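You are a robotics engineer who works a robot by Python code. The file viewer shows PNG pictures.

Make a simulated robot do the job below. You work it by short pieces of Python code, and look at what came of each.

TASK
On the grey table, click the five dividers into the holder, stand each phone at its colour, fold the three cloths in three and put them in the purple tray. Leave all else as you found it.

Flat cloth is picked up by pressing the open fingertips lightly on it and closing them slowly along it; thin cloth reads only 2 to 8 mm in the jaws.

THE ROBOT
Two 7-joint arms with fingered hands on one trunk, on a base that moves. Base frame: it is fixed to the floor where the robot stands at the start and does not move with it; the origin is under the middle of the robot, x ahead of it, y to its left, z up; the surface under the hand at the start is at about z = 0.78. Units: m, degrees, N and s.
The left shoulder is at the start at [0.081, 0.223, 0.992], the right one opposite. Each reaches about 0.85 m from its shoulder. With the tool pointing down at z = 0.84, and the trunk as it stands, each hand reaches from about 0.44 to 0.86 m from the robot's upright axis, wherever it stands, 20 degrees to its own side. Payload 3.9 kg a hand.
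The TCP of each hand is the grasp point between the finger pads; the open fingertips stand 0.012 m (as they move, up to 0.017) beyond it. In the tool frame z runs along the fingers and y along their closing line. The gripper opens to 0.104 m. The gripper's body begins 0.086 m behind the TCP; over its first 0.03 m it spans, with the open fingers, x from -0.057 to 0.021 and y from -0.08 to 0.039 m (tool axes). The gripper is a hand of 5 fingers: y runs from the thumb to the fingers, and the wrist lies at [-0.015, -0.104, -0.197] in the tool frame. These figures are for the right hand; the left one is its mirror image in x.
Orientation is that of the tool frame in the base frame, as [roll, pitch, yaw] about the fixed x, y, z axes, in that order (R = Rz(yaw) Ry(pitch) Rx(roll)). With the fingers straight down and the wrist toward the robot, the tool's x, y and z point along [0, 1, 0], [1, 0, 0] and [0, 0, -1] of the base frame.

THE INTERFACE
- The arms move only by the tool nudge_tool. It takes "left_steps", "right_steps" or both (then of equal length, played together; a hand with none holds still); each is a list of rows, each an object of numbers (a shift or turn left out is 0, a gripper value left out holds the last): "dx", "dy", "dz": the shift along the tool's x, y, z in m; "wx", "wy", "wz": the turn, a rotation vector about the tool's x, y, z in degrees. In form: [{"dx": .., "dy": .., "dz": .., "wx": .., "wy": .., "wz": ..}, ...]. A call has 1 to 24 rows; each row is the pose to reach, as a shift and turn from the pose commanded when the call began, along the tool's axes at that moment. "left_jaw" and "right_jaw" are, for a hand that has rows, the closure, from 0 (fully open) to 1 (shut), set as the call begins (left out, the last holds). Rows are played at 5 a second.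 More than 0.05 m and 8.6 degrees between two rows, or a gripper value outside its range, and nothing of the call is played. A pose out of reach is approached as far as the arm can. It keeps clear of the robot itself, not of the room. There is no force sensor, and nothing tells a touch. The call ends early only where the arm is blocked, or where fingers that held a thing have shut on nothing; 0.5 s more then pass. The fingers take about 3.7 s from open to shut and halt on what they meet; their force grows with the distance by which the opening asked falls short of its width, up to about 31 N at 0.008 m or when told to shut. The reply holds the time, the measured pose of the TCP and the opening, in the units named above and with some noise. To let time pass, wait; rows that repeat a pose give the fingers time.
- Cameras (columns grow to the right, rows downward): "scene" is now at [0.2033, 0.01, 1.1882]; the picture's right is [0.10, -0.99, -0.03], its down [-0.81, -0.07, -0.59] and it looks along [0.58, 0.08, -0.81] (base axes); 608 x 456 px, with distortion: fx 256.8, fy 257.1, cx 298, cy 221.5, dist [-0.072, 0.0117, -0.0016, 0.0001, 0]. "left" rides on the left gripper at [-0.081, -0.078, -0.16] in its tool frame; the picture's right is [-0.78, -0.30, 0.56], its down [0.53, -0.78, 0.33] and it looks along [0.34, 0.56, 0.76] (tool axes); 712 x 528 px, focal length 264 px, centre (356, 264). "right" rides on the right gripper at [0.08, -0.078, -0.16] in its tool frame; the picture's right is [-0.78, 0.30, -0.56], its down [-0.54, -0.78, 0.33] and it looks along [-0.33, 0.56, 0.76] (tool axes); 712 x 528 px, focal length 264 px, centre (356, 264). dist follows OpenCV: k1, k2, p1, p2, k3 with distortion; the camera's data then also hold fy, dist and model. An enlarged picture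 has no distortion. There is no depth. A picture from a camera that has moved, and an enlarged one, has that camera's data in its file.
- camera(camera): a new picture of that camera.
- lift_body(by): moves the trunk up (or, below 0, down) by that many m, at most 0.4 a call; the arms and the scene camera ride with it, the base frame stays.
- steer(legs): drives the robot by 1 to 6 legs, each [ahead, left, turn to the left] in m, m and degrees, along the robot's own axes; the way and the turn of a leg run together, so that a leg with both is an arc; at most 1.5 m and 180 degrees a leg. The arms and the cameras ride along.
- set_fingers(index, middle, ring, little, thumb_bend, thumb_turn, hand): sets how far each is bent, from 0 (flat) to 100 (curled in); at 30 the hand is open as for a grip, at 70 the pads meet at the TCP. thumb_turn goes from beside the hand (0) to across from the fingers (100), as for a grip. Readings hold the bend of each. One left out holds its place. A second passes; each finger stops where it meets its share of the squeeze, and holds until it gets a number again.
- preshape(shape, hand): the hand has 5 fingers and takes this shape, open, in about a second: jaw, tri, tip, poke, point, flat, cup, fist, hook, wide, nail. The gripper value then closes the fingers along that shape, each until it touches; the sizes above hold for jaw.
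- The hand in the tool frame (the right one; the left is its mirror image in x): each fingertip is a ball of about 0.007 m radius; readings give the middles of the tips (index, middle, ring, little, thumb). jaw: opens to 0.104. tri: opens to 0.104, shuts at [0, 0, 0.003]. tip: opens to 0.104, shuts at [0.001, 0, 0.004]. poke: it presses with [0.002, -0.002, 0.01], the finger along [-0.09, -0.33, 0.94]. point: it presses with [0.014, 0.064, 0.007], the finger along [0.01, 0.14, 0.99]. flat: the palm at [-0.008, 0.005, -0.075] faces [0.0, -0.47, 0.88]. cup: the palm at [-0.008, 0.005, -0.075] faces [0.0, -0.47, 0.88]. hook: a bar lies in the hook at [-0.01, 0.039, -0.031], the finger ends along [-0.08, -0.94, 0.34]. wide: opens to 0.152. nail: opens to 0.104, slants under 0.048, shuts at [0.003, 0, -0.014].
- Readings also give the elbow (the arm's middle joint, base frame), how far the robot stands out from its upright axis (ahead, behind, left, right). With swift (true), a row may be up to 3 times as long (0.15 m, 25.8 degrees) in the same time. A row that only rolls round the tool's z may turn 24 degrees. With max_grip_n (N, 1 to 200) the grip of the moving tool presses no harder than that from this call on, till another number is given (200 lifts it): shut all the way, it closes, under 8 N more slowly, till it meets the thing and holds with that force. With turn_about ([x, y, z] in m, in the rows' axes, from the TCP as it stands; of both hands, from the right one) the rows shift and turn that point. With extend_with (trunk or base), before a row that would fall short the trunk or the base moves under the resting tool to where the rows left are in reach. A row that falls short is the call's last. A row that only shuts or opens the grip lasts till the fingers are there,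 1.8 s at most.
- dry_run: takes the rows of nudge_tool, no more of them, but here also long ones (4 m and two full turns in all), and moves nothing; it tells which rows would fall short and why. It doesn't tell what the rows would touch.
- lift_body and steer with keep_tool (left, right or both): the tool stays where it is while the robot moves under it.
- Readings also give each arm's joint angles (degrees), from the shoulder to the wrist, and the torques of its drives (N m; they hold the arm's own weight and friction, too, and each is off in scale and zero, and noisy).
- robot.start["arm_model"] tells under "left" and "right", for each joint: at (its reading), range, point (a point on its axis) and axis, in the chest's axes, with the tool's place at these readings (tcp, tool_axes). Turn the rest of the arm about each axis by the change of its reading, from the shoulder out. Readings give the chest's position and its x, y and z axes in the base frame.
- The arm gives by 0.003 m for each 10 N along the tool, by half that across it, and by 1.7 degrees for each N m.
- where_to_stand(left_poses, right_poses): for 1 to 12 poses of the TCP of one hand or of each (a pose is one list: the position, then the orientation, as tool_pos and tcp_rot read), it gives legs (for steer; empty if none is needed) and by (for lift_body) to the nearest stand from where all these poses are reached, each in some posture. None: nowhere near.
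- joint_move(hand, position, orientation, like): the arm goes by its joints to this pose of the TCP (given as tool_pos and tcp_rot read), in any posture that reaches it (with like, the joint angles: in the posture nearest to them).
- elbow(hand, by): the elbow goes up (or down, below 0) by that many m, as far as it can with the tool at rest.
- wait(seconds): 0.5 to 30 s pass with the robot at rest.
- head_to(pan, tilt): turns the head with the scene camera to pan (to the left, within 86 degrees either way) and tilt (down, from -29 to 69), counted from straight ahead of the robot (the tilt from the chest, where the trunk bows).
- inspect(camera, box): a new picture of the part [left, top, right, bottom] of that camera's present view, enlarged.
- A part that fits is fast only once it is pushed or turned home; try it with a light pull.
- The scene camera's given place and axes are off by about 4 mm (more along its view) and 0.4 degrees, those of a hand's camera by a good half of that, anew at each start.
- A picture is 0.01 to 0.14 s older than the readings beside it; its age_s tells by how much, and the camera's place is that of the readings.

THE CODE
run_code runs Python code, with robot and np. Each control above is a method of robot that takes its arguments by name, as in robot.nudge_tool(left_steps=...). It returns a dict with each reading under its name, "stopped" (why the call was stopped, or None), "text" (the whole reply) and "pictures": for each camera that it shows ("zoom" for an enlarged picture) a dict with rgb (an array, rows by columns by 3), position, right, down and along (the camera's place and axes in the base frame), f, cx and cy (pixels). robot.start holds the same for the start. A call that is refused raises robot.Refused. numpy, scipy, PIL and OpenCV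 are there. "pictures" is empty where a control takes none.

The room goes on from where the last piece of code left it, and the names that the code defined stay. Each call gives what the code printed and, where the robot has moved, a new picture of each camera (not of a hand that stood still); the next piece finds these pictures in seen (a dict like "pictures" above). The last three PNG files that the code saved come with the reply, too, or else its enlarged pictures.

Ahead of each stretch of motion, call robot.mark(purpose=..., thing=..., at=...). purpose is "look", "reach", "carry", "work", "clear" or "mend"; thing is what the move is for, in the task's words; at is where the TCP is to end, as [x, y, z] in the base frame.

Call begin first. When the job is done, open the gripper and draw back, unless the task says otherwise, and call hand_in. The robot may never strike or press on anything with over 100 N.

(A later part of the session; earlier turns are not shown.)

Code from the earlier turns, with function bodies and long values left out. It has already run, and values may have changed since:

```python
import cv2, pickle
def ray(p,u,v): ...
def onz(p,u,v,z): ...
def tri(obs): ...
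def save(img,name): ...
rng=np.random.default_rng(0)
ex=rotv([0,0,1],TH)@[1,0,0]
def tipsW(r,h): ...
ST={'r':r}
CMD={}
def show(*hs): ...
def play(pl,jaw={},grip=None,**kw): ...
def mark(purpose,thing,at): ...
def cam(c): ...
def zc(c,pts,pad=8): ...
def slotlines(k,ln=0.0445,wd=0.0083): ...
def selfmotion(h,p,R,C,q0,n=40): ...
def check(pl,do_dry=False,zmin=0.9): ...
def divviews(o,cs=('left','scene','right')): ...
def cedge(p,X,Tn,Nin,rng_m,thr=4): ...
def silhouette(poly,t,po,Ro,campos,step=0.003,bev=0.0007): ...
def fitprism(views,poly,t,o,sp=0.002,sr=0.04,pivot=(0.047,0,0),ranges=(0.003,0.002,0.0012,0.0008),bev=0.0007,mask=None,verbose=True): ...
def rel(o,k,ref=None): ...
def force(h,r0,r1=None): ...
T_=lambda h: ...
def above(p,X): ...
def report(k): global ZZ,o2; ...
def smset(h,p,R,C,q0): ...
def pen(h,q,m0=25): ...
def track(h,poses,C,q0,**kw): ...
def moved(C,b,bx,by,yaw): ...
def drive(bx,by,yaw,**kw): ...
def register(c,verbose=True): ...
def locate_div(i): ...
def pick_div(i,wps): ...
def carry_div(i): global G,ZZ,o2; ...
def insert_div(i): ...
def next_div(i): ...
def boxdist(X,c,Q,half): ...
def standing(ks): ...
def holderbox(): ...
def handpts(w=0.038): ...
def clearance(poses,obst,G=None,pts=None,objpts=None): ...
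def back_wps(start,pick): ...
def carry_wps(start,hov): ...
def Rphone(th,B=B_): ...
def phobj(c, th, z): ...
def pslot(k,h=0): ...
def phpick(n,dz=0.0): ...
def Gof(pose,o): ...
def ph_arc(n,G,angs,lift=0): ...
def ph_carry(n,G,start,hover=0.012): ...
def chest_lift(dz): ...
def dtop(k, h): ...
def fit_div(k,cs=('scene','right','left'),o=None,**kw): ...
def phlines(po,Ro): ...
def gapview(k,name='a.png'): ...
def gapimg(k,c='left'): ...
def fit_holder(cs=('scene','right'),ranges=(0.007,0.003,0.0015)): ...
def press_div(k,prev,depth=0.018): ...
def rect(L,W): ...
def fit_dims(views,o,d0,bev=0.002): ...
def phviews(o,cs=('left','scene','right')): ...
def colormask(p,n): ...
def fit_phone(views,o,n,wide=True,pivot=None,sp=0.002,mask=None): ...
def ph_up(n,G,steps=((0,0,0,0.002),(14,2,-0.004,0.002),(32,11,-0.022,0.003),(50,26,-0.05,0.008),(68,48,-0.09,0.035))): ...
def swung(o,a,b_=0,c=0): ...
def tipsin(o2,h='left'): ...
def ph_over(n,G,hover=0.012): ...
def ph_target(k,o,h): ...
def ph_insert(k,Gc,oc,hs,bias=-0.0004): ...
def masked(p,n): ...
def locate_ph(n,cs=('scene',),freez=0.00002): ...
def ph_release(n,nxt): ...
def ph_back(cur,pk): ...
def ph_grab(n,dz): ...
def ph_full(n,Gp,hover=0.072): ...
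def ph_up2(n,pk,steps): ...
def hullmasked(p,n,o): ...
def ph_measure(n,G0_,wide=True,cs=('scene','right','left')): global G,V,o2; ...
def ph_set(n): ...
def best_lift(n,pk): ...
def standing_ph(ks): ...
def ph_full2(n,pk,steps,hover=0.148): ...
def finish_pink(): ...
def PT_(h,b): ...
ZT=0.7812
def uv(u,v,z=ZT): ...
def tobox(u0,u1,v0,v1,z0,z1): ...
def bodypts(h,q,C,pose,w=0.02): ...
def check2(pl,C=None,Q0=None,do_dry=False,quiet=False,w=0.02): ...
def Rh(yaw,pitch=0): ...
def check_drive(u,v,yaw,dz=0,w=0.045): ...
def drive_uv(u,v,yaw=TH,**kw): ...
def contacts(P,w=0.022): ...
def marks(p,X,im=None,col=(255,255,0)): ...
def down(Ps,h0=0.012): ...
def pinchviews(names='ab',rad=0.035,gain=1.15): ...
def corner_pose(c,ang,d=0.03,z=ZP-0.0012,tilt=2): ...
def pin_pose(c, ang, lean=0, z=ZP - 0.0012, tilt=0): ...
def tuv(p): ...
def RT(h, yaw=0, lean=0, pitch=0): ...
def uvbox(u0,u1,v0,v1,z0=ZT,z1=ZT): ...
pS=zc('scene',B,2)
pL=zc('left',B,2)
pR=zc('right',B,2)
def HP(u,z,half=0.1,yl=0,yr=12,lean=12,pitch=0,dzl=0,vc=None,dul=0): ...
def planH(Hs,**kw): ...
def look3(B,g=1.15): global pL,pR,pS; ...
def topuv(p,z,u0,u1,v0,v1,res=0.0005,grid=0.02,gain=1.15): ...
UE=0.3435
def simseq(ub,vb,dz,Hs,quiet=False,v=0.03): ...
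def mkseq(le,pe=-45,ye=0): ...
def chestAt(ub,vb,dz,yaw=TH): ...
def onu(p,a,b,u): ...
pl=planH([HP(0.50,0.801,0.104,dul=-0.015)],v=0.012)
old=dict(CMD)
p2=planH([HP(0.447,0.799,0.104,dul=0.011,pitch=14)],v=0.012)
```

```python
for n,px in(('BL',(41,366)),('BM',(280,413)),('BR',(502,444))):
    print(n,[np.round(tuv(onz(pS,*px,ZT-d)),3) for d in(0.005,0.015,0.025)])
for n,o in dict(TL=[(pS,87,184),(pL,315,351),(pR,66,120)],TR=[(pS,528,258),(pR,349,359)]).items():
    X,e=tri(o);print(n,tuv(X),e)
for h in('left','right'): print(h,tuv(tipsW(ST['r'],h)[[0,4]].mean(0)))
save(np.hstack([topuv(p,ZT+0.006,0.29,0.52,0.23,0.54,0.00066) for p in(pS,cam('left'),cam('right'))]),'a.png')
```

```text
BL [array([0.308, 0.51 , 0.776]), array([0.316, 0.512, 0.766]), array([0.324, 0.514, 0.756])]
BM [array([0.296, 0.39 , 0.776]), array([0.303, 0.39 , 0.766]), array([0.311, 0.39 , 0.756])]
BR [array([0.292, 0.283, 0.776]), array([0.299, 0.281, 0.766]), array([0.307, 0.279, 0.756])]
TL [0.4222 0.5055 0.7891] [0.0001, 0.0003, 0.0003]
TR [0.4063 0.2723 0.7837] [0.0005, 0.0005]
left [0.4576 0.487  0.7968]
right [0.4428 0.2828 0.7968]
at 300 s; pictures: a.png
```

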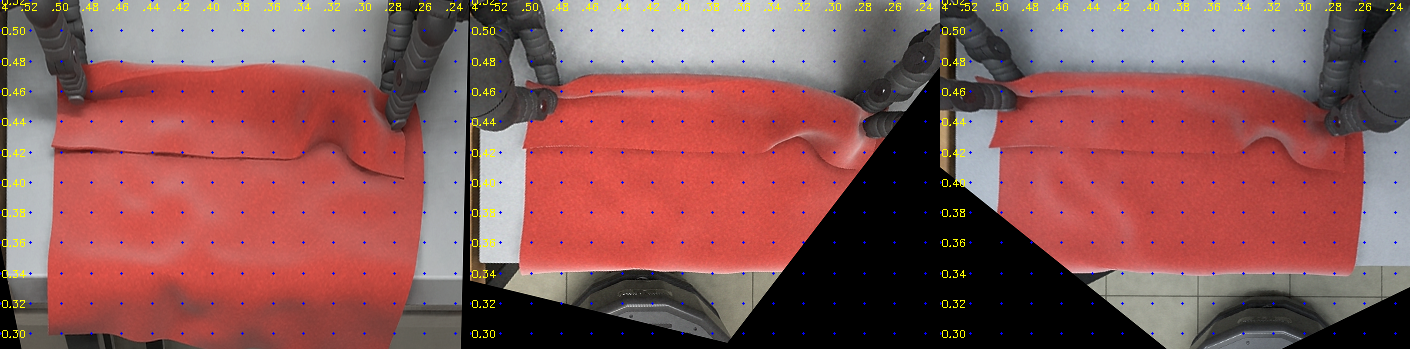

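```python
from scipy.optimize import minimize
class Rod:
    def __init__(s,c=0.016,mu=0.4,muc=0.8,S=0.245,N=49,k=38,kc=0.3,edge=UE):
        s.c,s.mu,s.muc,s.N,s.k,s.ds,s.kc,s.edge=c,mu,muc,N,k,S/N,kc,edge;s.cl={};s.Nn=np.zeros(N+1);s.Ns=np.zeros(N+1);s.j=np.zeros(N+1,int);s.wt=np.ones(N+1)
    def pos(s,th,P):
        d=s.ds*np.c_[np.cos(th),np.sin(th)];X=np.r_[[[0,0]],np.cumsum(d,0)];return X-X[s.k]+P
    def gap(s,X):
        dx=s.edge+0.003-X[:,0];z=X[:,1]+0.003
        out=(dx>0)&(z>0);d=np.where(out,np.hypot(dx,z),np.maximum(dx,z));n=np.where(out[:,None],np.c_[-dx,z]/np.maximum(d,1e-9)[:,None],np.where((dx>z)[:,None],[-1.,0],[0,1.]))
        return d-0.003,n
    def pairs(s,X):
        j=np.zeros(s.N+1,int)-1;sg=np.ones(s.N+1)
        D=np.linalg.norm(X[:,None]-(X[None,1:]+X[None,:-1])/2,axis=2);I=np.abs(np.arange(s.N+1)[:,None]-np.arange(s.N)[None]-0.5);D[I<5]=1
        j=D.argmin(1);ok=D.min(1)<0.012;t=X[j+1]-X[j];t/=np.linalg.norm(t,axis=1)[:,None];n=np.c_[-t[:,1],t[:,0]];n*=np.sign(((X-X[j])*n).sum(1)+1e-12)[:,None]
        ok&=(n[:,1]>0)&(np.abs(((X-(X[j]+X[j+1])/2)*t).sum(1))<s.ds*0.8);return j,ok,t,n
    def step(s,P,cl={},it=2):
        X0=s.X;K=40.;j,ok,t,n=s.pairs(X0);e=1e-4;D=s.c**3/s.ds
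        for _ in range(it):
            def f(th):
                X=s.pos(th,P);G=np.zeros_like(X);dth=np.diff(th);E=D/2*(dth**2).sum()+s.ds*X[:,1].sum();G[:,1]+=s.ds
                g=np.zeros(s.N);g[1:]+=D*dth;g[:-1]-=D*dth
                for i,a in cl.items(): E+=s.kc*D*4*(th[i]-a)**2/2;g[i]+=s.kc*D*4*(th[i]-a)
                d,nn=s.gap(X);p=np.minimum(d,0);E+=K/2*(p**2).sum();G+=K*p[:,None]*nn
                tt=np.c_[nn[:,1],-nn[:,0]];sl=((X-X0)*tt).sum(1);q=np.sqrt(sl**2+e*e);E+=(s.mu*s.Nn*q).sum();G+=(s.mu*s.Nn*sl/q)[:,None]*tt
                ps=np.minimum(((X-X[j])*n).sum(1)-0.002,0)*ok;E+=K/2*(ps**2).sum();sl=((X-X0-(X-X0)[j])*t).sum(1);q=np.sqrt(sl**2+e*e);E+=(s.muc*s.Ns*ok*q).sum()
                F=K*ps[:,None]*n+(s.muc*s.Ns*ok*sl/q)[:,None]*t;G+=F;np.add.at(G,j,-F)
                E+=0.02*((X-X0)**2).sum()/2;G+=0.02*(X-X0)
                cs=np.cumsum(G,0);H=np.where((np.arange(s.N)>=s.k)[:,None],cs[-1]-cs[:-1],-cs[:-1])
                g+=s.ds*(-np.sin(th)*H[:,0]+np.cos(th)*H[:,1]);f.p=(-K*p,-K*ps);return E*1e4,g*1e4
            s.th=minimize(f,s.th,jac=True,method='L-BFGS-B',options=dict(maxiter=250,maxcor=25)).x;f(s.th);s.Nn,s.Ns=f.p
        s.X=s.pos(s.th,P);s.P=np.array(P)
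    def run(s,path,clf,st=0.003):
        out=[]
        for w in path:
            w=np.array(w,float);a=s.W;n=max(1,int(np.linalg.norm((w-a)*[1,1,0.0005])/st))
            for i in range(1,n+1): x=a+(w-a)*i/n;s.step(x[:2],clf(s,x[2]))
            s.W=w;out.append(s.X.copy())
        return out
def ridge(s,pitch): a=np.radians(pitch);return {s.k-1:np.pi/2-a+0.5,s.k:3*np.pi/2-a-0.5}
def drawrods(L,name,u0=0.24,u1=0.56,z0=-0.05,z1=0.11,sc=2000):
    ims=[]
    for Xs in L:
        im=np.full((int((z1-z0)*sc),int((u1-u0)*sc),3),255,np.uint8);T=lambda X:np.round(np.c_[(X[:,0]-u0)*sc,(z1-X[:,1])*sc]).astype(np.int32)
        cv2.polylines(im,[T(np.array([[UE,-0.02],[UE,0],[u1,0]]))],False,(0,0,0))
        for g in np.arange(u0,u1,0.02): cv2.putText(im,f'{g:.2f}'[1:],tuple(int(a) for a in T(np.array([[g-0.004,z0+0.003]]))[0]),0,0.35,(0,0,0))
        for i,X in enumerate(Xs): cv2.polylines(im,[T(X)],False,[(0,0,255),(0,160,0),(255,0,0),(200,0,200),(0,170,170),(120,120,0)][i%6],1,cv2.LINE_AA)
        ims.append(im)
    if len(ims)%2: ims.append(ims[0]*0+255)
    save(np.vstack([np.hstack(ims[i:i+2]) for i in range(0,len(ims),2)]),name)
import time,copy
t0=time.time();L=[];RS=[]
for c_ in(0.011,0.015,0.019,0.023):
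    R_=Rod(c=c_,k=39);R_.th=np.r_[np.full(39,np.pi/2),np.full(10,3*np.pi/2-0.5)];R_.W=np.array([0.32,0.09,0]);R_.X=R_.pos(R_.th,R_.W[:2])
    o=R_.run([(0.37,0.062,0),(0.426,0.057,0),(0.476,0.036,0),(0.491,0.022,0),(0.45,0.02,14)],ridge,0.005);L.append(o[1:]);RS.append(R_)
print(time.time()-t0);drawrods(L,'a.png')
```

```text
2.7575857639312744
at 300 s; pictures: a.png
```

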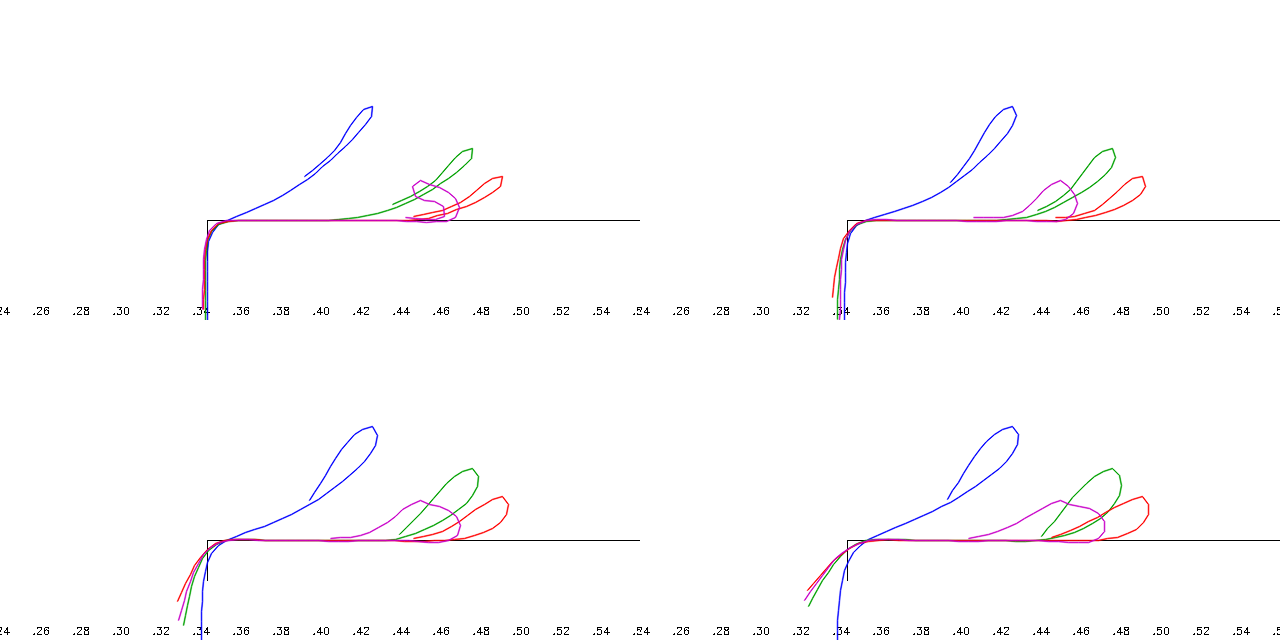

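```python
def release(R_,n=25):
    R2=copy.deepcopy(R_);R2.kc=0
    k0=R2.k
    # free the pin: re-anchor at a node that lies on the table
    i=int(np.argmin(np.abs(R2.X[:R2.k-8,0]-0.40)+10*np.abs(R2.X[:R2.k-8,1])));R2.k=i
    for _ in range(n): R2.step(R2.X[i].copy())
    return R2.X
def base(c_,mu,k,kc):
    R_=Rod(c=c_,mu=mu,k=k,kc=kc);R_.th=np.r_[np.full(k,np.pi/2),np.full(49-k,3*np.pi/2-0.5)];R_.W=np.array([0.32,0.09,0]);R_.X=R_.pos(R_.th,R_.W[:2])
    R_.run([(0.37,0.062,0),(0.426,0.057,0),(0.476,0.036,0)],ridge,0.005);return R_
L=[]
for c_,mu in((0.015,0.3),(0.019,0.3)):
    B_=base(c_,mu,39,1.0)
    for path in ([(0.491,0.022,0),(0.45,0.02,14)],[(0.508,0.04,0),(0.47,0.062,-10),(0.465,0.022,-10)],[(0.505,0.045,0),(0.45,0.068,-15),(0.465,0.022,-15)]):
        R_=copy.deepcopy(B_);o=R_.run(path,ridge,0.004);o.append(release(R_));L.append(o);X=o[-1]
        print(c_,mu,'crease s',round(X[:,0].argmax()*R_.ds,3),'ext',round(X[:,0].max(),3),'tip',np.round(X[-1],3),'bottom',np.round(X[0],3))
drawrods([L[i] for i in(0,3,1,4,2,5)],'a.png')
```

```text
0.015 0.3 crease s 0.185 ext 0.457 tip [0.405 0.001] bottom [ 0.341 -0.075]
0.015 0.3 crease s 0.175 ext 0.508 tip [0.442 0.002] bottom [ 0.338 -0.003]
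0.015 0.3 crease s 0.16 ext 0.497 tip [0.421 0.002] bottom [ 0.339 -0.003]
0.019 0.3 crease s 0.185 ext 0.455 tip [0.405 0.001] bottom [ 0.338 -0.074]
0.019 0.3 crease s 0.175 ext 0.51 tip [0.447 0.001] bottom [ 0.34  -0.001]
0.019 0.3 crease s 0.165 ext 0.499 tip [0.425 0.002] bottom [ 0.341 -0.001]
at 300 s; pictures: a.png
```

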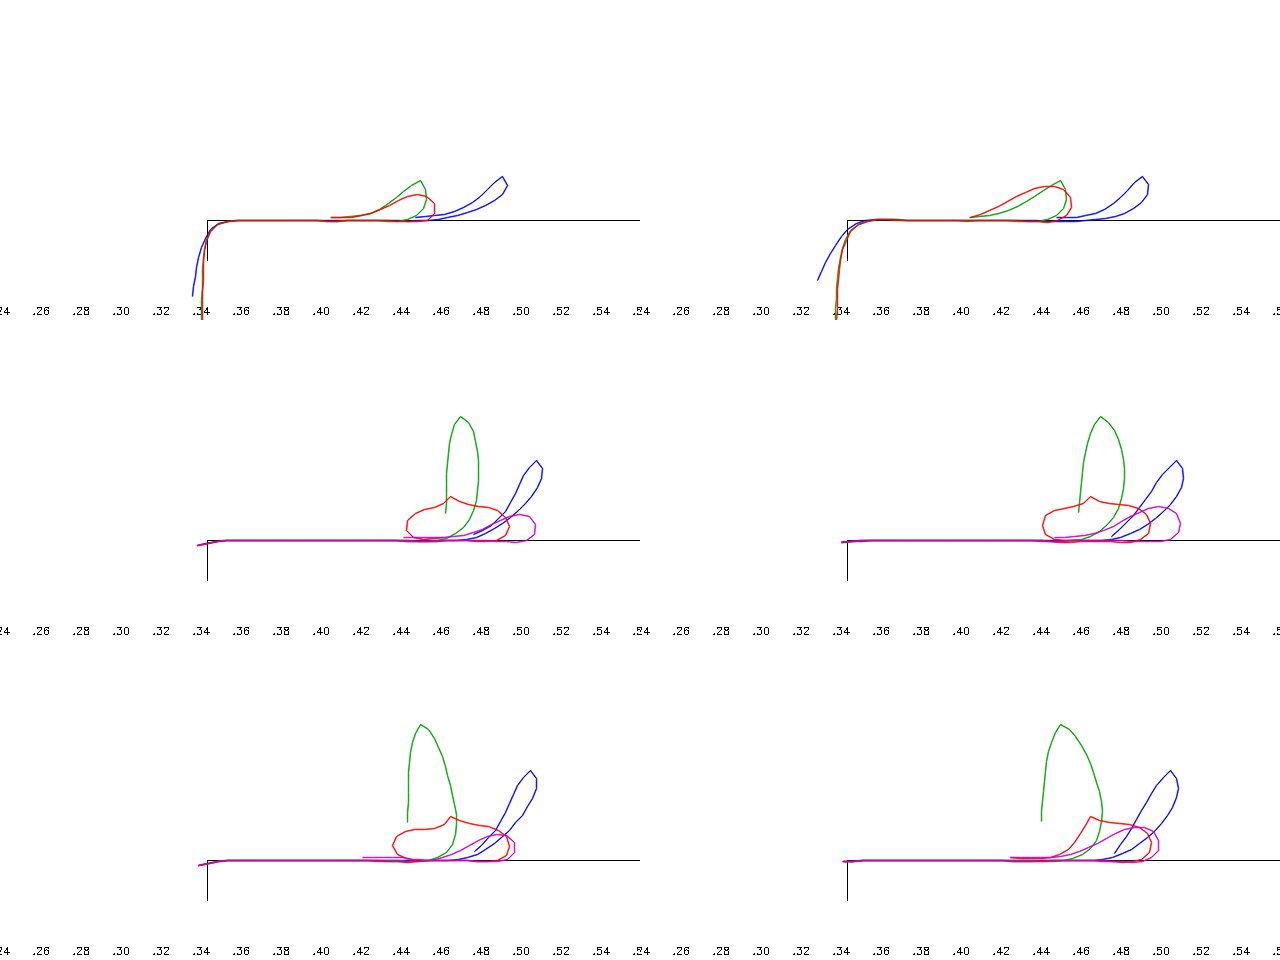

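```python
BS={}
for c_,mu,kc,k in((0.014,0.3,0.3,39),(0.017,0.3,1.0,39),(0.019,0.25,0.3,39),(0.017,0.35,0.05,39),(0.017,0.3,0.5,38),(0.017,0.3,0.5,40)):
    B_=base(c_,mu,k,kc);B_.run([(0.491+(k-39)*0.005,0.022,0),(0.452,0.02,14)],ridge,0.004);BS[c_,mu,kc,k]=B_
def evalp(path,show=None):
    L=[]
    for key,B_ in BS.items():
        R_=copy.deepcopy(B_);pp=[(a+(key[3]-39)*0.005*w,b,c) for (a,b,c),w in zip(path,[1]+[0]*9)];o=R_.run(pp,ridge,0.004);X=o[-1];tuck=X[-1,0]>X[-4,0]
        o.append(release(R_,15));L.append(o);X=o[-1];i=X[:,0].argmax();i0=np.searchsorted(X[:i,0],UE)
        print('  ',key,'TUCK' if tuck else 'ok','crease',round(i*R_.ds,3),'ext',round(X[i,0],3),'tip',round(X[-1,0],3),'bottom',np.round(X[0],3))
    if show: drawrods(L,show)
for nm,path in zip('abc',([(0.495,0.035,5),(0.44,0.058,10),(0.452,0.038,5),(0.452,0.024,0)],[(0.495,0.035,5),(0.43,0.065,15),(0.45,0.045,10),(0.452,0.024,0)],[(0.495,0.035,5),(0.46,0.05,10),(0.445,0.045,10),(0.45,0.024,0)])):
    print(path);evalp(path,nm+'.png')
```

```text
[(0.495, 0.035, 5), (0.44, 0.058, 10), (0.452, 0.038, 5), (0.452, 0.024, 0)]
   (0.014, 0.3, 0.3, 39) TUCK crease 0.17 ext 0.478 tip 0.407 bottom [ 0.336 -0.033]
   (0.017, 0.3, 1.0, 39) TUCK crease 0.18 ext 0.489 tip 0.43 bottom [ 0.331 -0.032]
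   (0.019, 0.25, 0.3, 39) ok crease 0.175 ext 0.469 tip 0.409 bottom [ 0.333 -0.049]
   (0.017, 0.35, 0.05, 39) TUCK crease 0.18 ext 0.487 tip 0.427 bottom [ 0.331 -0.031]
   (0.017, 0.3, 0.5, 38) TUCK crease 0.17 ext 0.485 tip 0.418 bottom [ 0.33  -0.025]
   (0.017, 0.3, 0.5, 40) ok crease 0.175 ext 0.481 tip 0.416 bottom [ 0.332 -0.032]
[(0.495, 0.035, 5), (0.43, 0.065, 15), (0.45, 0.045, 10), (0.452, 0.024, 0)]
   (0.014, 0.3, 0.3, 39) TUCK crease 0.175 ext 0.476 tip 0.413 bottom [ 0.338 -0.044]
   (0.017, 0.3, 1.0, 39) ok crease 0.185 ext 0.469 tip 0.414 bottom [ 0.337 -0.055]
   (0.019, 0.25, 0.3, 39) ok crease 0.18 ext 0.464 tip 0.409 bottom [ 0.335 -0.06 ]
   (0.017, 0.35, 0.05, 39) TUCK crease 0.18 ext 0.488 tip 0.429 bottom [ 0.331 -0.032]
   (0.017, 0.3, 0.5, 38) TUCK crease 0.185 ext 0.481 tip 0.426 bottom [ 0.334 -0.044]
   (0.017, 0.3, 0.5, 40) TUCK crease 0.185 ext 0.484 tip 0.432 bottom [ 0.334 -0.044]
[(0.495, 0.035, 5), (0.46, 0.05, 10), (0.445, 0.045, 10), (0.45, 0.024, 0)]
   (0.014, 0.3, 0.3, 39) TUCK crease 0.18 ext 0.484 tip 0.423 bottom [ 0.337 -0.039]
   (0.017, 0.3, 1.0, 39) TUCK crease 0.185 ext 0.492 tip 0.437 bottom [ 0.331 -0.031]
   (0.019, 0.25, 0.3, 39) TUCK crease 0.18 ext 0.482 tip 0.425 bottom [ 0.33  -0.037]
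   (0.017, 0.35, 0.05, 39) TUCK crease 0.175 ext 0.485 tip 0.423 bottom [ 0.331 -0.031]
   (0.017, 0.3, 0.5, 38) TUCK crease 0.18 ext 0.494 tip 0.435 bottom [ 0.33  -0.024]
   (0.017, 0.3, 0.5, 40) TUCK crease 0.17 ext 0.486 tip 0.42 bottom [ 0.33  -0.025]
at 300 s; pictures: a.png, b.png, c.png
```

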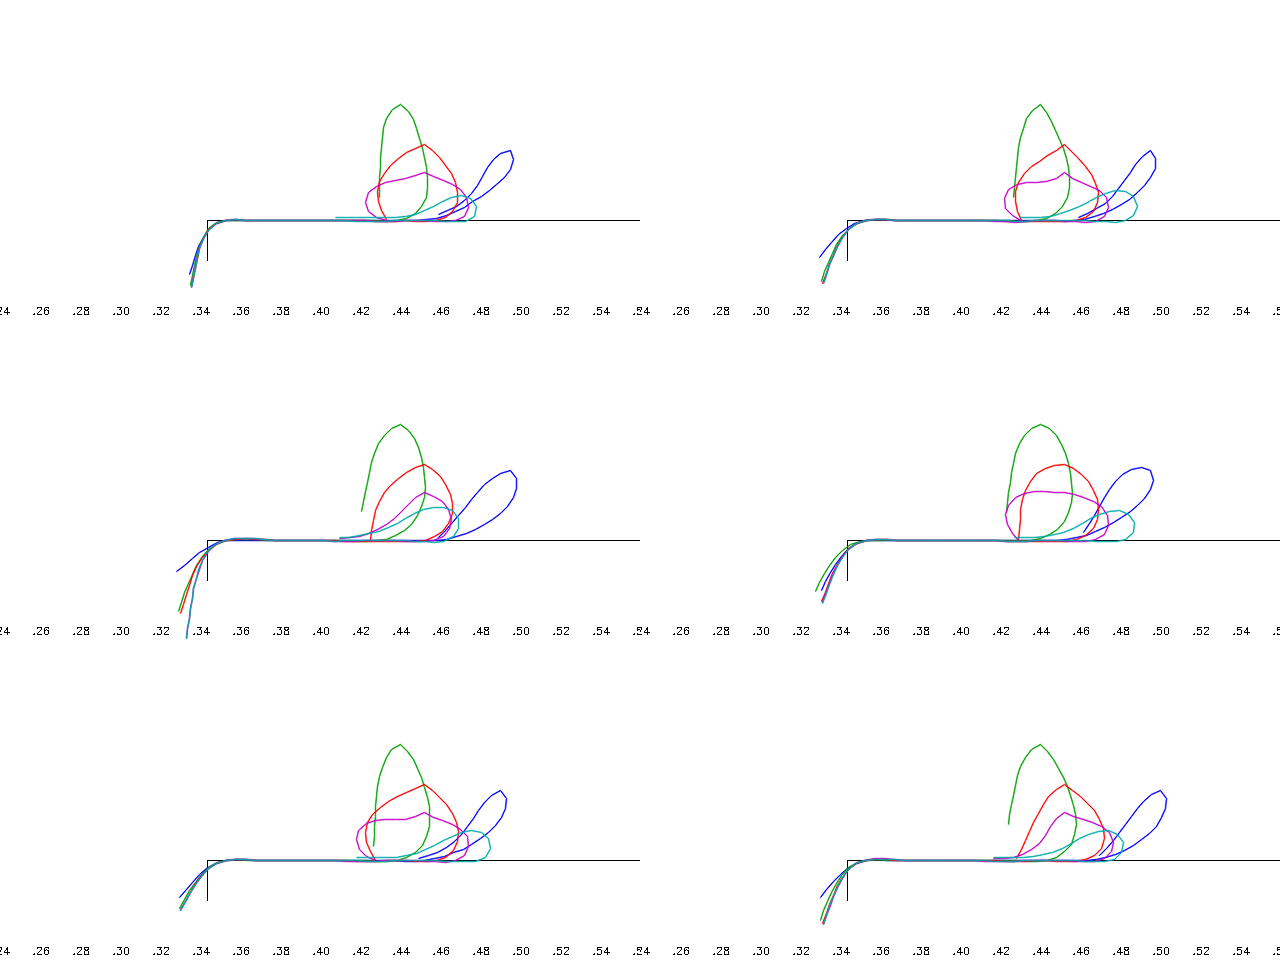

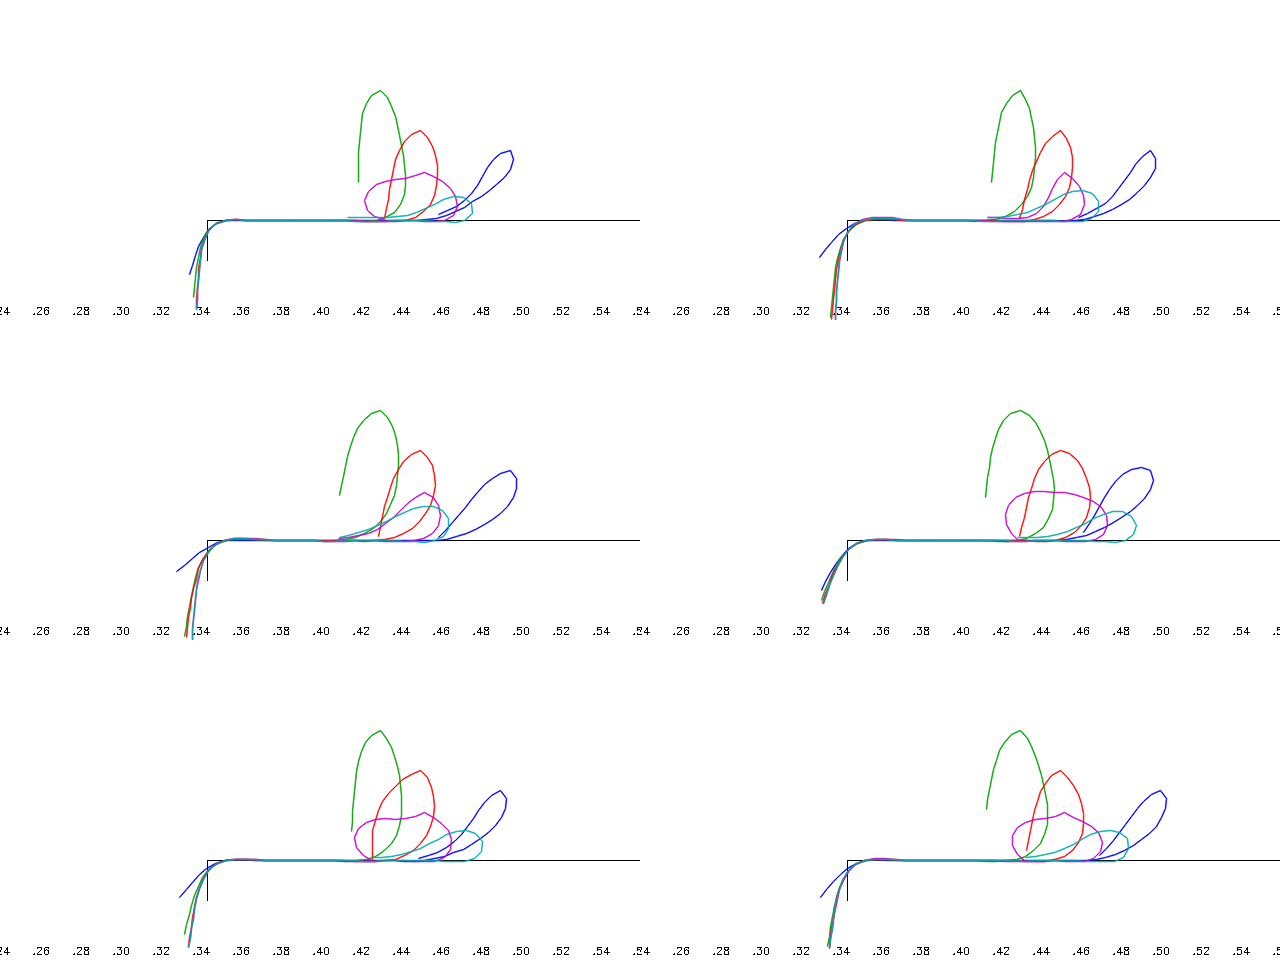

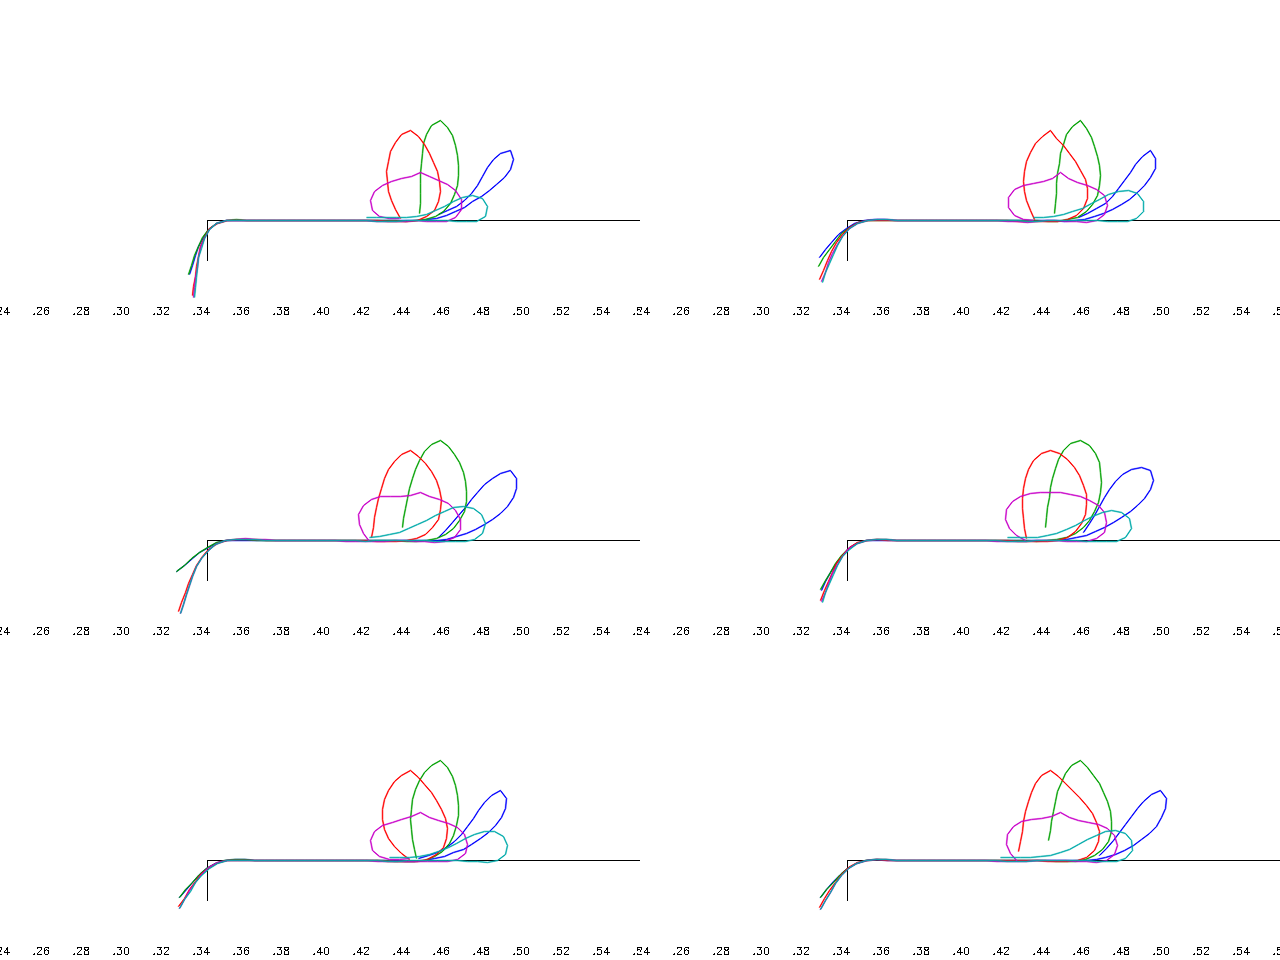

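```python
import os,multiprocessing as mp
print(os.cpu_count())
def score(path,keys=None,verb=False):
    S=[];O=[]
    for key,B_ in BS.items():
        if keys and key not in keys: continue
        R_=copy.deepcopy(B_);pp=[(a+(key[3]-39)*0.005*w,b,c) for (a,b,c),w in zip(path,[1]+[0]*9)];o=R_.run(pp,ridge,0.005);X=o[-1];tuck=X[-1,0]>X[-4,0]
        X=release(R_,8);i=X[:,0].argmax();fl=X[i,0]-X[-1,0];ov=np.searchsorted(X[:i,0],UE)*R_.ds
        S.append(abs(fl-0.074)+0.01*tuck+0.3*max(0,ov-0.022));O.append((round(fl,3),int(tuck),round(ov,3)))
    return np.mean(S),O
K3=list(BS)[:3]+[list(BS)[5]]
t0=time.time();RES=[]
while time.time()-t0<100:
    uA=rng.uniform(0.5,0.52);B=(uA-rng.uniform(0.02,0.085),rng.uniform(0.04,0.085),rng.uniform(-20,25));Cc=(B[0]+rng.uniform(-0.015,0.03),rng.uniform(0.032,0.05),rng.uniform(-20,25));D=(Cc[0]+rng.uniform(-0.015,0.025),0.023,rng.uniform(-25,10))
    path=[(uA,0.035,0),B,Cc,D];s_,O=score(path,K3);RES.append((s_,np.round(path,3).tolist(),O))
RES.sort(key=lambda x:x[0]);print(len(RES))
for x in RES[:8]: print(round(x[0],4),x[1],[tuple(float(a) for a in o) for o in x[2]])
```

```text
2
35
0.0021 [[0.517, 0.035, 0.0], [0.436, 0.062, -7.856], [0.449, 0.048, -6.734], [0.462, 0.023, -18.255]] [(0.072, 0.0, 0.005), (0.075, 0.0, 0.005), (0.078, 0.0, 0.0), (0.075, 0.0, 0.0)]
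0.0073 [[0.511, 0.035, 0.0], [0.443, 0.063, -13.62], [0.472, 0.036, -12.49], [0.461, 0.023, -22.795]] [(0.074, 1.0, 0.01), (0.068, 1.0, 0.01), (0.076, 0.0, 0.005), (0.073, 0.0, 0.01)]
0.0102 [[0.515, 0.035, 0.0], [0.45, 0.066, -11.608], [0.467, 0.045, 2.74], [0.491, 0.023, -5.043]] [(0.064, 0.0, 0.005), (0.064, 0.0, 0.005), (0.065, 0.0, 0.0), (0.062, 0.0, 0.005)]
0.0111 [[0.511, 0.035, 0.0], [0.434, 0.071, 5.987], [0.447, 0.047, 15.164], [0.451, 0.023, -15.532]] [(0.082, 1.0, 0.01), (0.079, 0.0, 0.01), (0.081, 1.0, 0.005), (0.079, 0.0, 0.01)]
0.0122 [[0.512, 0.035, 0.0], [0.443, 0.084, -0.032], [0.469, 0.039, 12.02], [0.492, 0.023, 4.846]] [(0.062, 0.0, 0.01), (0.062, 0.0, 0.005), (0.063, 0.0, 0.005), (0.06, 0.0, 0.005)]
0.0123 [[0.508, 0.035, 0.0], [0.441, 0.062, -15.628], [0.463, 0.036, -10.066], [0.486, 0.023, -0.395]] [(0.061, 0.0, 0.015), (0.062, 0.0, 0.01), (0.064, 0.0, 0.01), (0.06, 0.0, 0.015)]
0.0126 [[0.504, 0.035, 0.0], [0.432, 0.063, 24.846], [0.461, 0.045, -16.676], [0.477, 0.023, 2.911]] [(0.059, 0.0, 0.025), (0.063, 0.0, 0.02), (0.065, 0.0, 0.015), (0.06, 0.0, 0.02)]
0.0127 [[0.507, 0.035, 0.0], [0.468, 0.079, -6.537], [0.462, 0.048, 4.738], [0.472, 0.023, -18.444]] [(0.066, 1.0, 0.015), (0.063, 1.0, 0.01), (0.07, 0.0, 0.01), (0.066, 0.0, 0.01)]
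at 300 s; pictures: none, as the robot has not moved
```

```python
PA={'left':[(0.507,0.035,-5),(0.436,0.066,-8),(0.450,0.050,-7),(0.466,0.023,-16)],'right':[(0.518,0.035,-10),(0.434,0.059,-8),(0.446,0.044,-7),(0.457,0.023,-18)]}
L=[]
for c_,mu,kc in((0.014,0.3,0.3),(0.017,0.3,1.0),(0.019,0.25,0.3)):
    for h,k in(('left',38),('right',40)):
        R_=base(c_,mu,k,kc);R_.run([(0.491+(k-39)*0.005,0.022,0),(0.452,0.02,14)],ridge,0.005)
        o=R_.run(PA[h],ridge,0.004);X=o[-1];tuck=X[-1,0]>X[-4,0];o.append(release(R_,10));X=o[-1];i=X[:,0].argmax();L.append(o)
        print(c_,h,tuck,'flap',round(X[i,0]-X[-1,0],3),'ext',round(X[i,0],3),'bottom',np.round(X[0],3))
drawrods(L,'a.png')
def HM(i,half=0.106):
    H={}
    for h in('left','right'):
        u_,hh,pt=PA[h][i];H[h]=HP(u_+(0.003 if h=='right' else 0),ZT+hh-0.005,half,pitch=pt)[h]
    return H
pl=planH([HM(0),HM(1),HM(2),HM(3)],v=0.015);print(check2(pl,do_dry=True))
```

```text
0.014 left True flap 0.077 ext 0.495 bottom [ 0.338 -0.003]
0.014 right True flap 0.076 ext 0.497 bottom [ 0.339 -0.003]
0.017 left True flap 0.076 ext 0.496 bottom [ 0.338 -0.002]
0.017 right False flap 0.076 ext 0.499 bottom [ 0.341 -0.001]
0.019 left True flap 0.075 ext 0.497 bottom [ 0.34  -0.001]
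0.019 right False flap 0.079 ext 0.497 bottom [ 0.343 -0.   ]
left 16 ok True margin 34 q [  83   27 -108   72   27  -32   93] elbow [0.18 0.72 1.08] {'wood': 35, 'sweater': 25}
right 16 ok True margin 7 q [  78   29 -100   73 -157   26 -101] elbow [0.1  0.   1.05] {'phones': 30, 'holder': 19}
 hands apart 81
dry 16 rows: every row is in reach
left fingertips at the last pose, as now bent (base frame): [[0.517, 0.441, 0.799], [0.495, 0.466, 0.853], [0.493, 0.484, 0.854], [0.494, 0.497, 0.856], [0.503, 0.443, 0.795]]
right fingertips at the last pose, as now bent (base frame): [[0.489, 0.237, 0.798], [0.464, 0.214, 0.853], [0.462, 0.197, 0.856], [0.463, 0.184, 0.859], [0.477, 0.234, 0.793]]
True
at 300 s; pictures: scene, a.png
```

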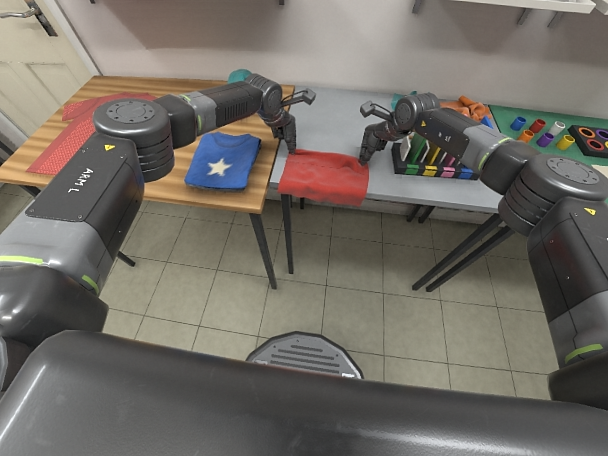

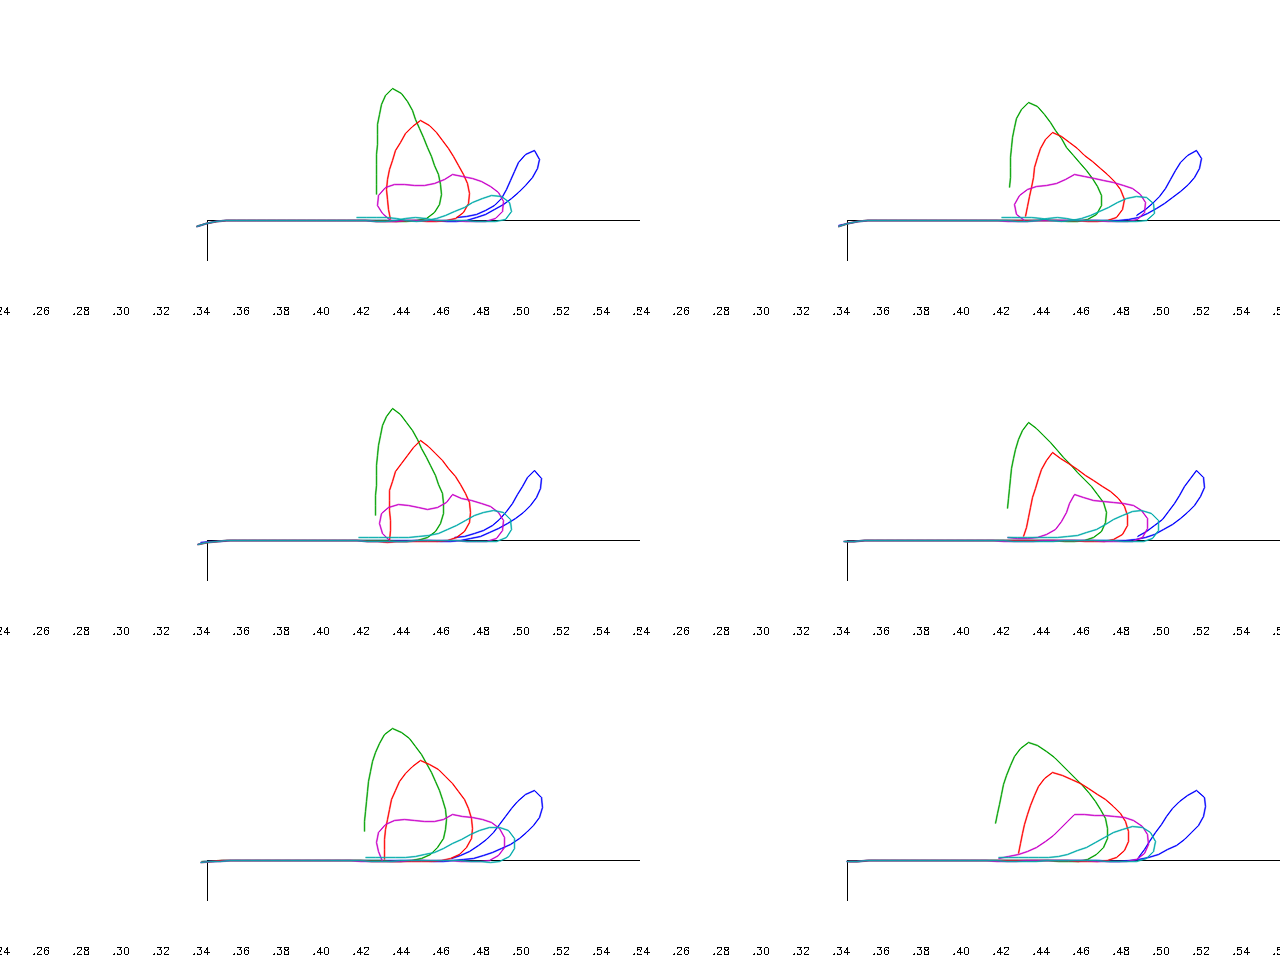

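```python
PA={'left':[(0.507,0.035,-3),(0.432,0.064,2),(0.441,0.050,2),(0.459,0.041,0),(0.467,0.023,-12)],'right':[(0.518,0.035,-6),(0.428,0.056,2),(0.436,0.041,2),(0.452,0.033,0),(0.457,0.022,-12)]}
pl=planH([HM(0)],v=0.018);print(check2(pl,do_dry=True))
mark('work','red cloth',pl['right'][-1][0])
r=play(pl);show()
pS=zc('scene',uvbox(0.31,0.52,0.25,0.52,ZT-0.01,0.82),2);save(np.hstack([pS['rgb'],cv2.resize(topuv(pS,ZT+0.002,0.29,0.53,0.23,0.54,0.0005),(589,456))]),'a.png')
```

```text
left 6 ok True margin 38 q [  86   16 -107   45   80  -32   45] elbow [0.2  0.65 1.09] {'wood': 35, 'sweater': 26}
right 6 ok True margin 10 q [  81   13  -97   38  -92   28 -162] elbow [0.14 0.08 1.07] {'phones': 25, 'holder': 19}
 hands apart 81
dry 6 rows: every row is in reach
left fingertips at the last pose, as now bent (base frame): [[0.558, 0.437, 0.809], [0.548, 0.461, 0.867], [0.547, 0.479, 0.869], [0.548, 0.492, 0.872], [0.543, 0.44, 0.809]]
right fingertips at the last pose, as now bent (base frame): [[0.549, 0.231, 0.809], [0.536, 0.207, 0.867], [0.535, 0.19, 0.871], [0.536, 0.177, 0.874], [0.536, 0.228, 0.807]]
True
left t 302.0 pos [0.5509 0.4403 0.8109] err_mm [-0.8  0.2 -0.3] rot_err [ 0.1 -0.  -0.1] w 0.0082 q [87.6, 16.5, -109.8, 47.4, 80.2, -31.2, 47.4] bend [70.0, 100.0, 100.0, 100.0, 68.0, 100.0]
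right t 302.0 pos [0.5446 0.2282 0.8113] err_mm [-0.7  0.4  0.1] rot_err [ 0.  -0.1  0.3] w 0.0 q [79.6, 14.7, -90.7, 40.6, -100.3, 30.1, -159.7] bend [68.0, 100.0, 100.0, 100.0, 70.0, 100.0]
Traceback (most recent call last):
  File "code130", line 6, in <module>
    pS=zc('scene',uvbox(0.31,0.52,0.25,0.52,ZT-0.01,0.82),2);save(np.hstack([pS['rgb'],cv2.resize(topuv(pS,ZT+0.002,0.29,0.53,0.23,0.54,0.0005),(589,456))]),'a.png')
                                                                  ~~~~~~~~~^^^^^^^^^^^^^^^^^^^^^^^^^^^^^^^^^^^^^^^^^^^^^^^^^^^^^^^^^^^^^^^^^^^^^^^^^^^^^^^^^
ValueError: all the input array dimensions except for the concatenation axis must match exactly, but along dimension 0, the array at index 0 has size 454 and the array at index 1 has size 456
at 302 s; pictures: scene, right, left, 867_zoom.png
```

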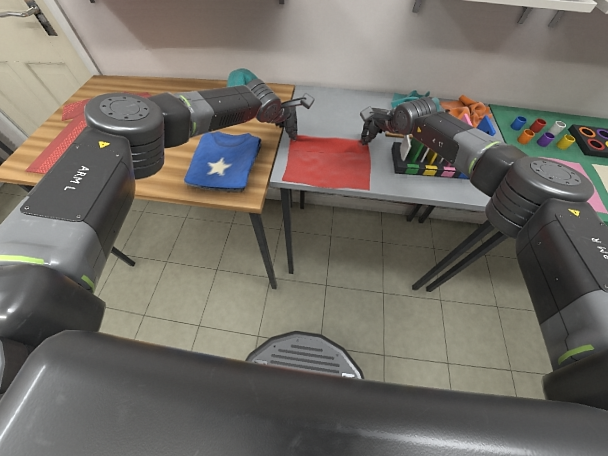

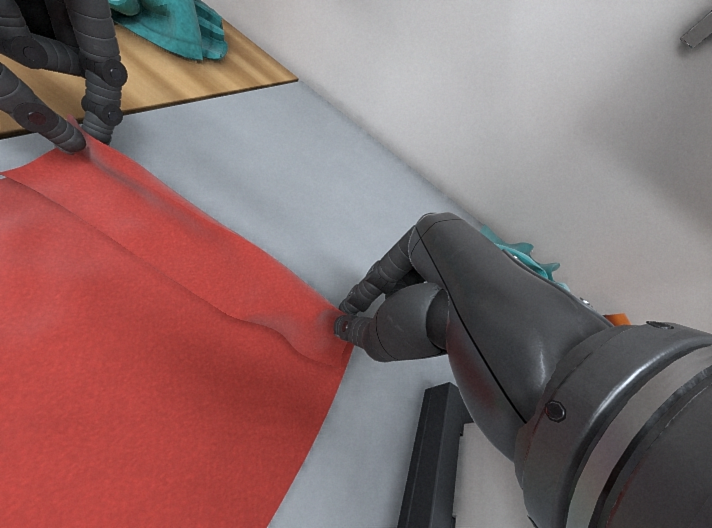

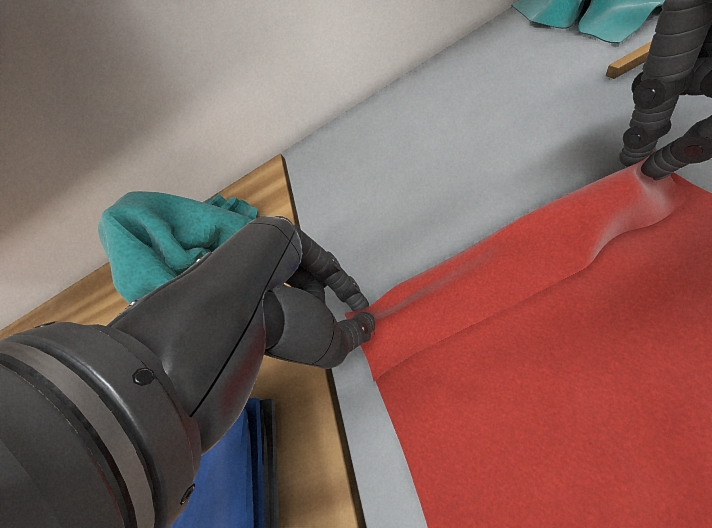

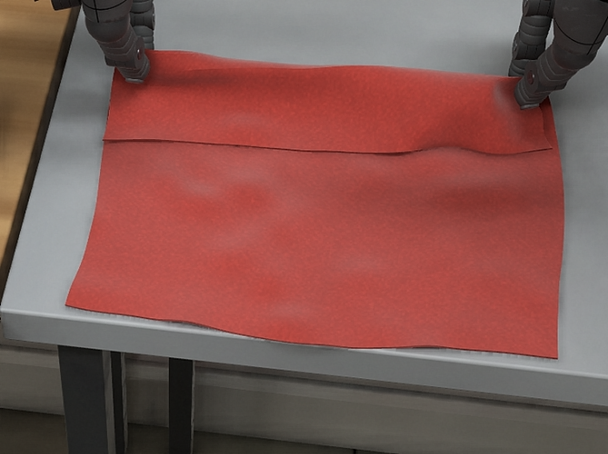

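```python
def side(*ims,h=456):
    return np.hstack([cv2.resize(np.asarray(i).astype(np.uint8),(int(i.shape[1]*h/i.shape[0]),h)) for i in ims])
PA={h:[(a+0.005,b,c) for a,b,c in x] for h,x in PA.items()}
mid={h:HP((0.488 if h=='left' else 0.495),ZT+0.047,0.106,pitch=-2)[h] for h in('left','right')}
pl=planH([mid,HM(1)],v=0.016);print(check2(pl))
mark('work','red cloth',pl['right'][-1][0])
r=play(pl);show()
look3(uvbox(0.33,0.50,0.25,0.52,ZT,0.84))
```

```text
left 8 ok True margin 34 q [  95   26 -113   71   73  -38   63] elbow [0.19 0.71 1.14] {'sweater': 28}
right 8 ok True margin 13 q [  91   26 -108   69 -102   34 -134] elbow [0.12 0.01 1.12] {'phones': 30, 'holder': 24}
 hands apart 83
True
left t 304.2 pos [0.4809 0.4476 0.8402] err_mm [-1.1  0.7  0. ] rot_err [-0.1 -0.  -0. ] w 0.0082 q [96.0, 26.5, -114.0, 72.2, 73.0, -38.1, 64.2] bend [70.0, 100.0, 100.0, 100.0, 68.0, 100.0]
right t 304.2 pos [0.4596 0.2363 0.8323] err_mm [-1.1  0.4  0.1] rot_err [-0.  -0.2 -0.1] w 0.0 q [85.6, 27.9, -97.6, 70.2, -109.3, 39.6, -135.5] bend [68.0, 100.0, 100.0, 100.0, 70.0, 100.0]
at 305 s; pictures: scene, right, left, a.png, b.png, c.png
```

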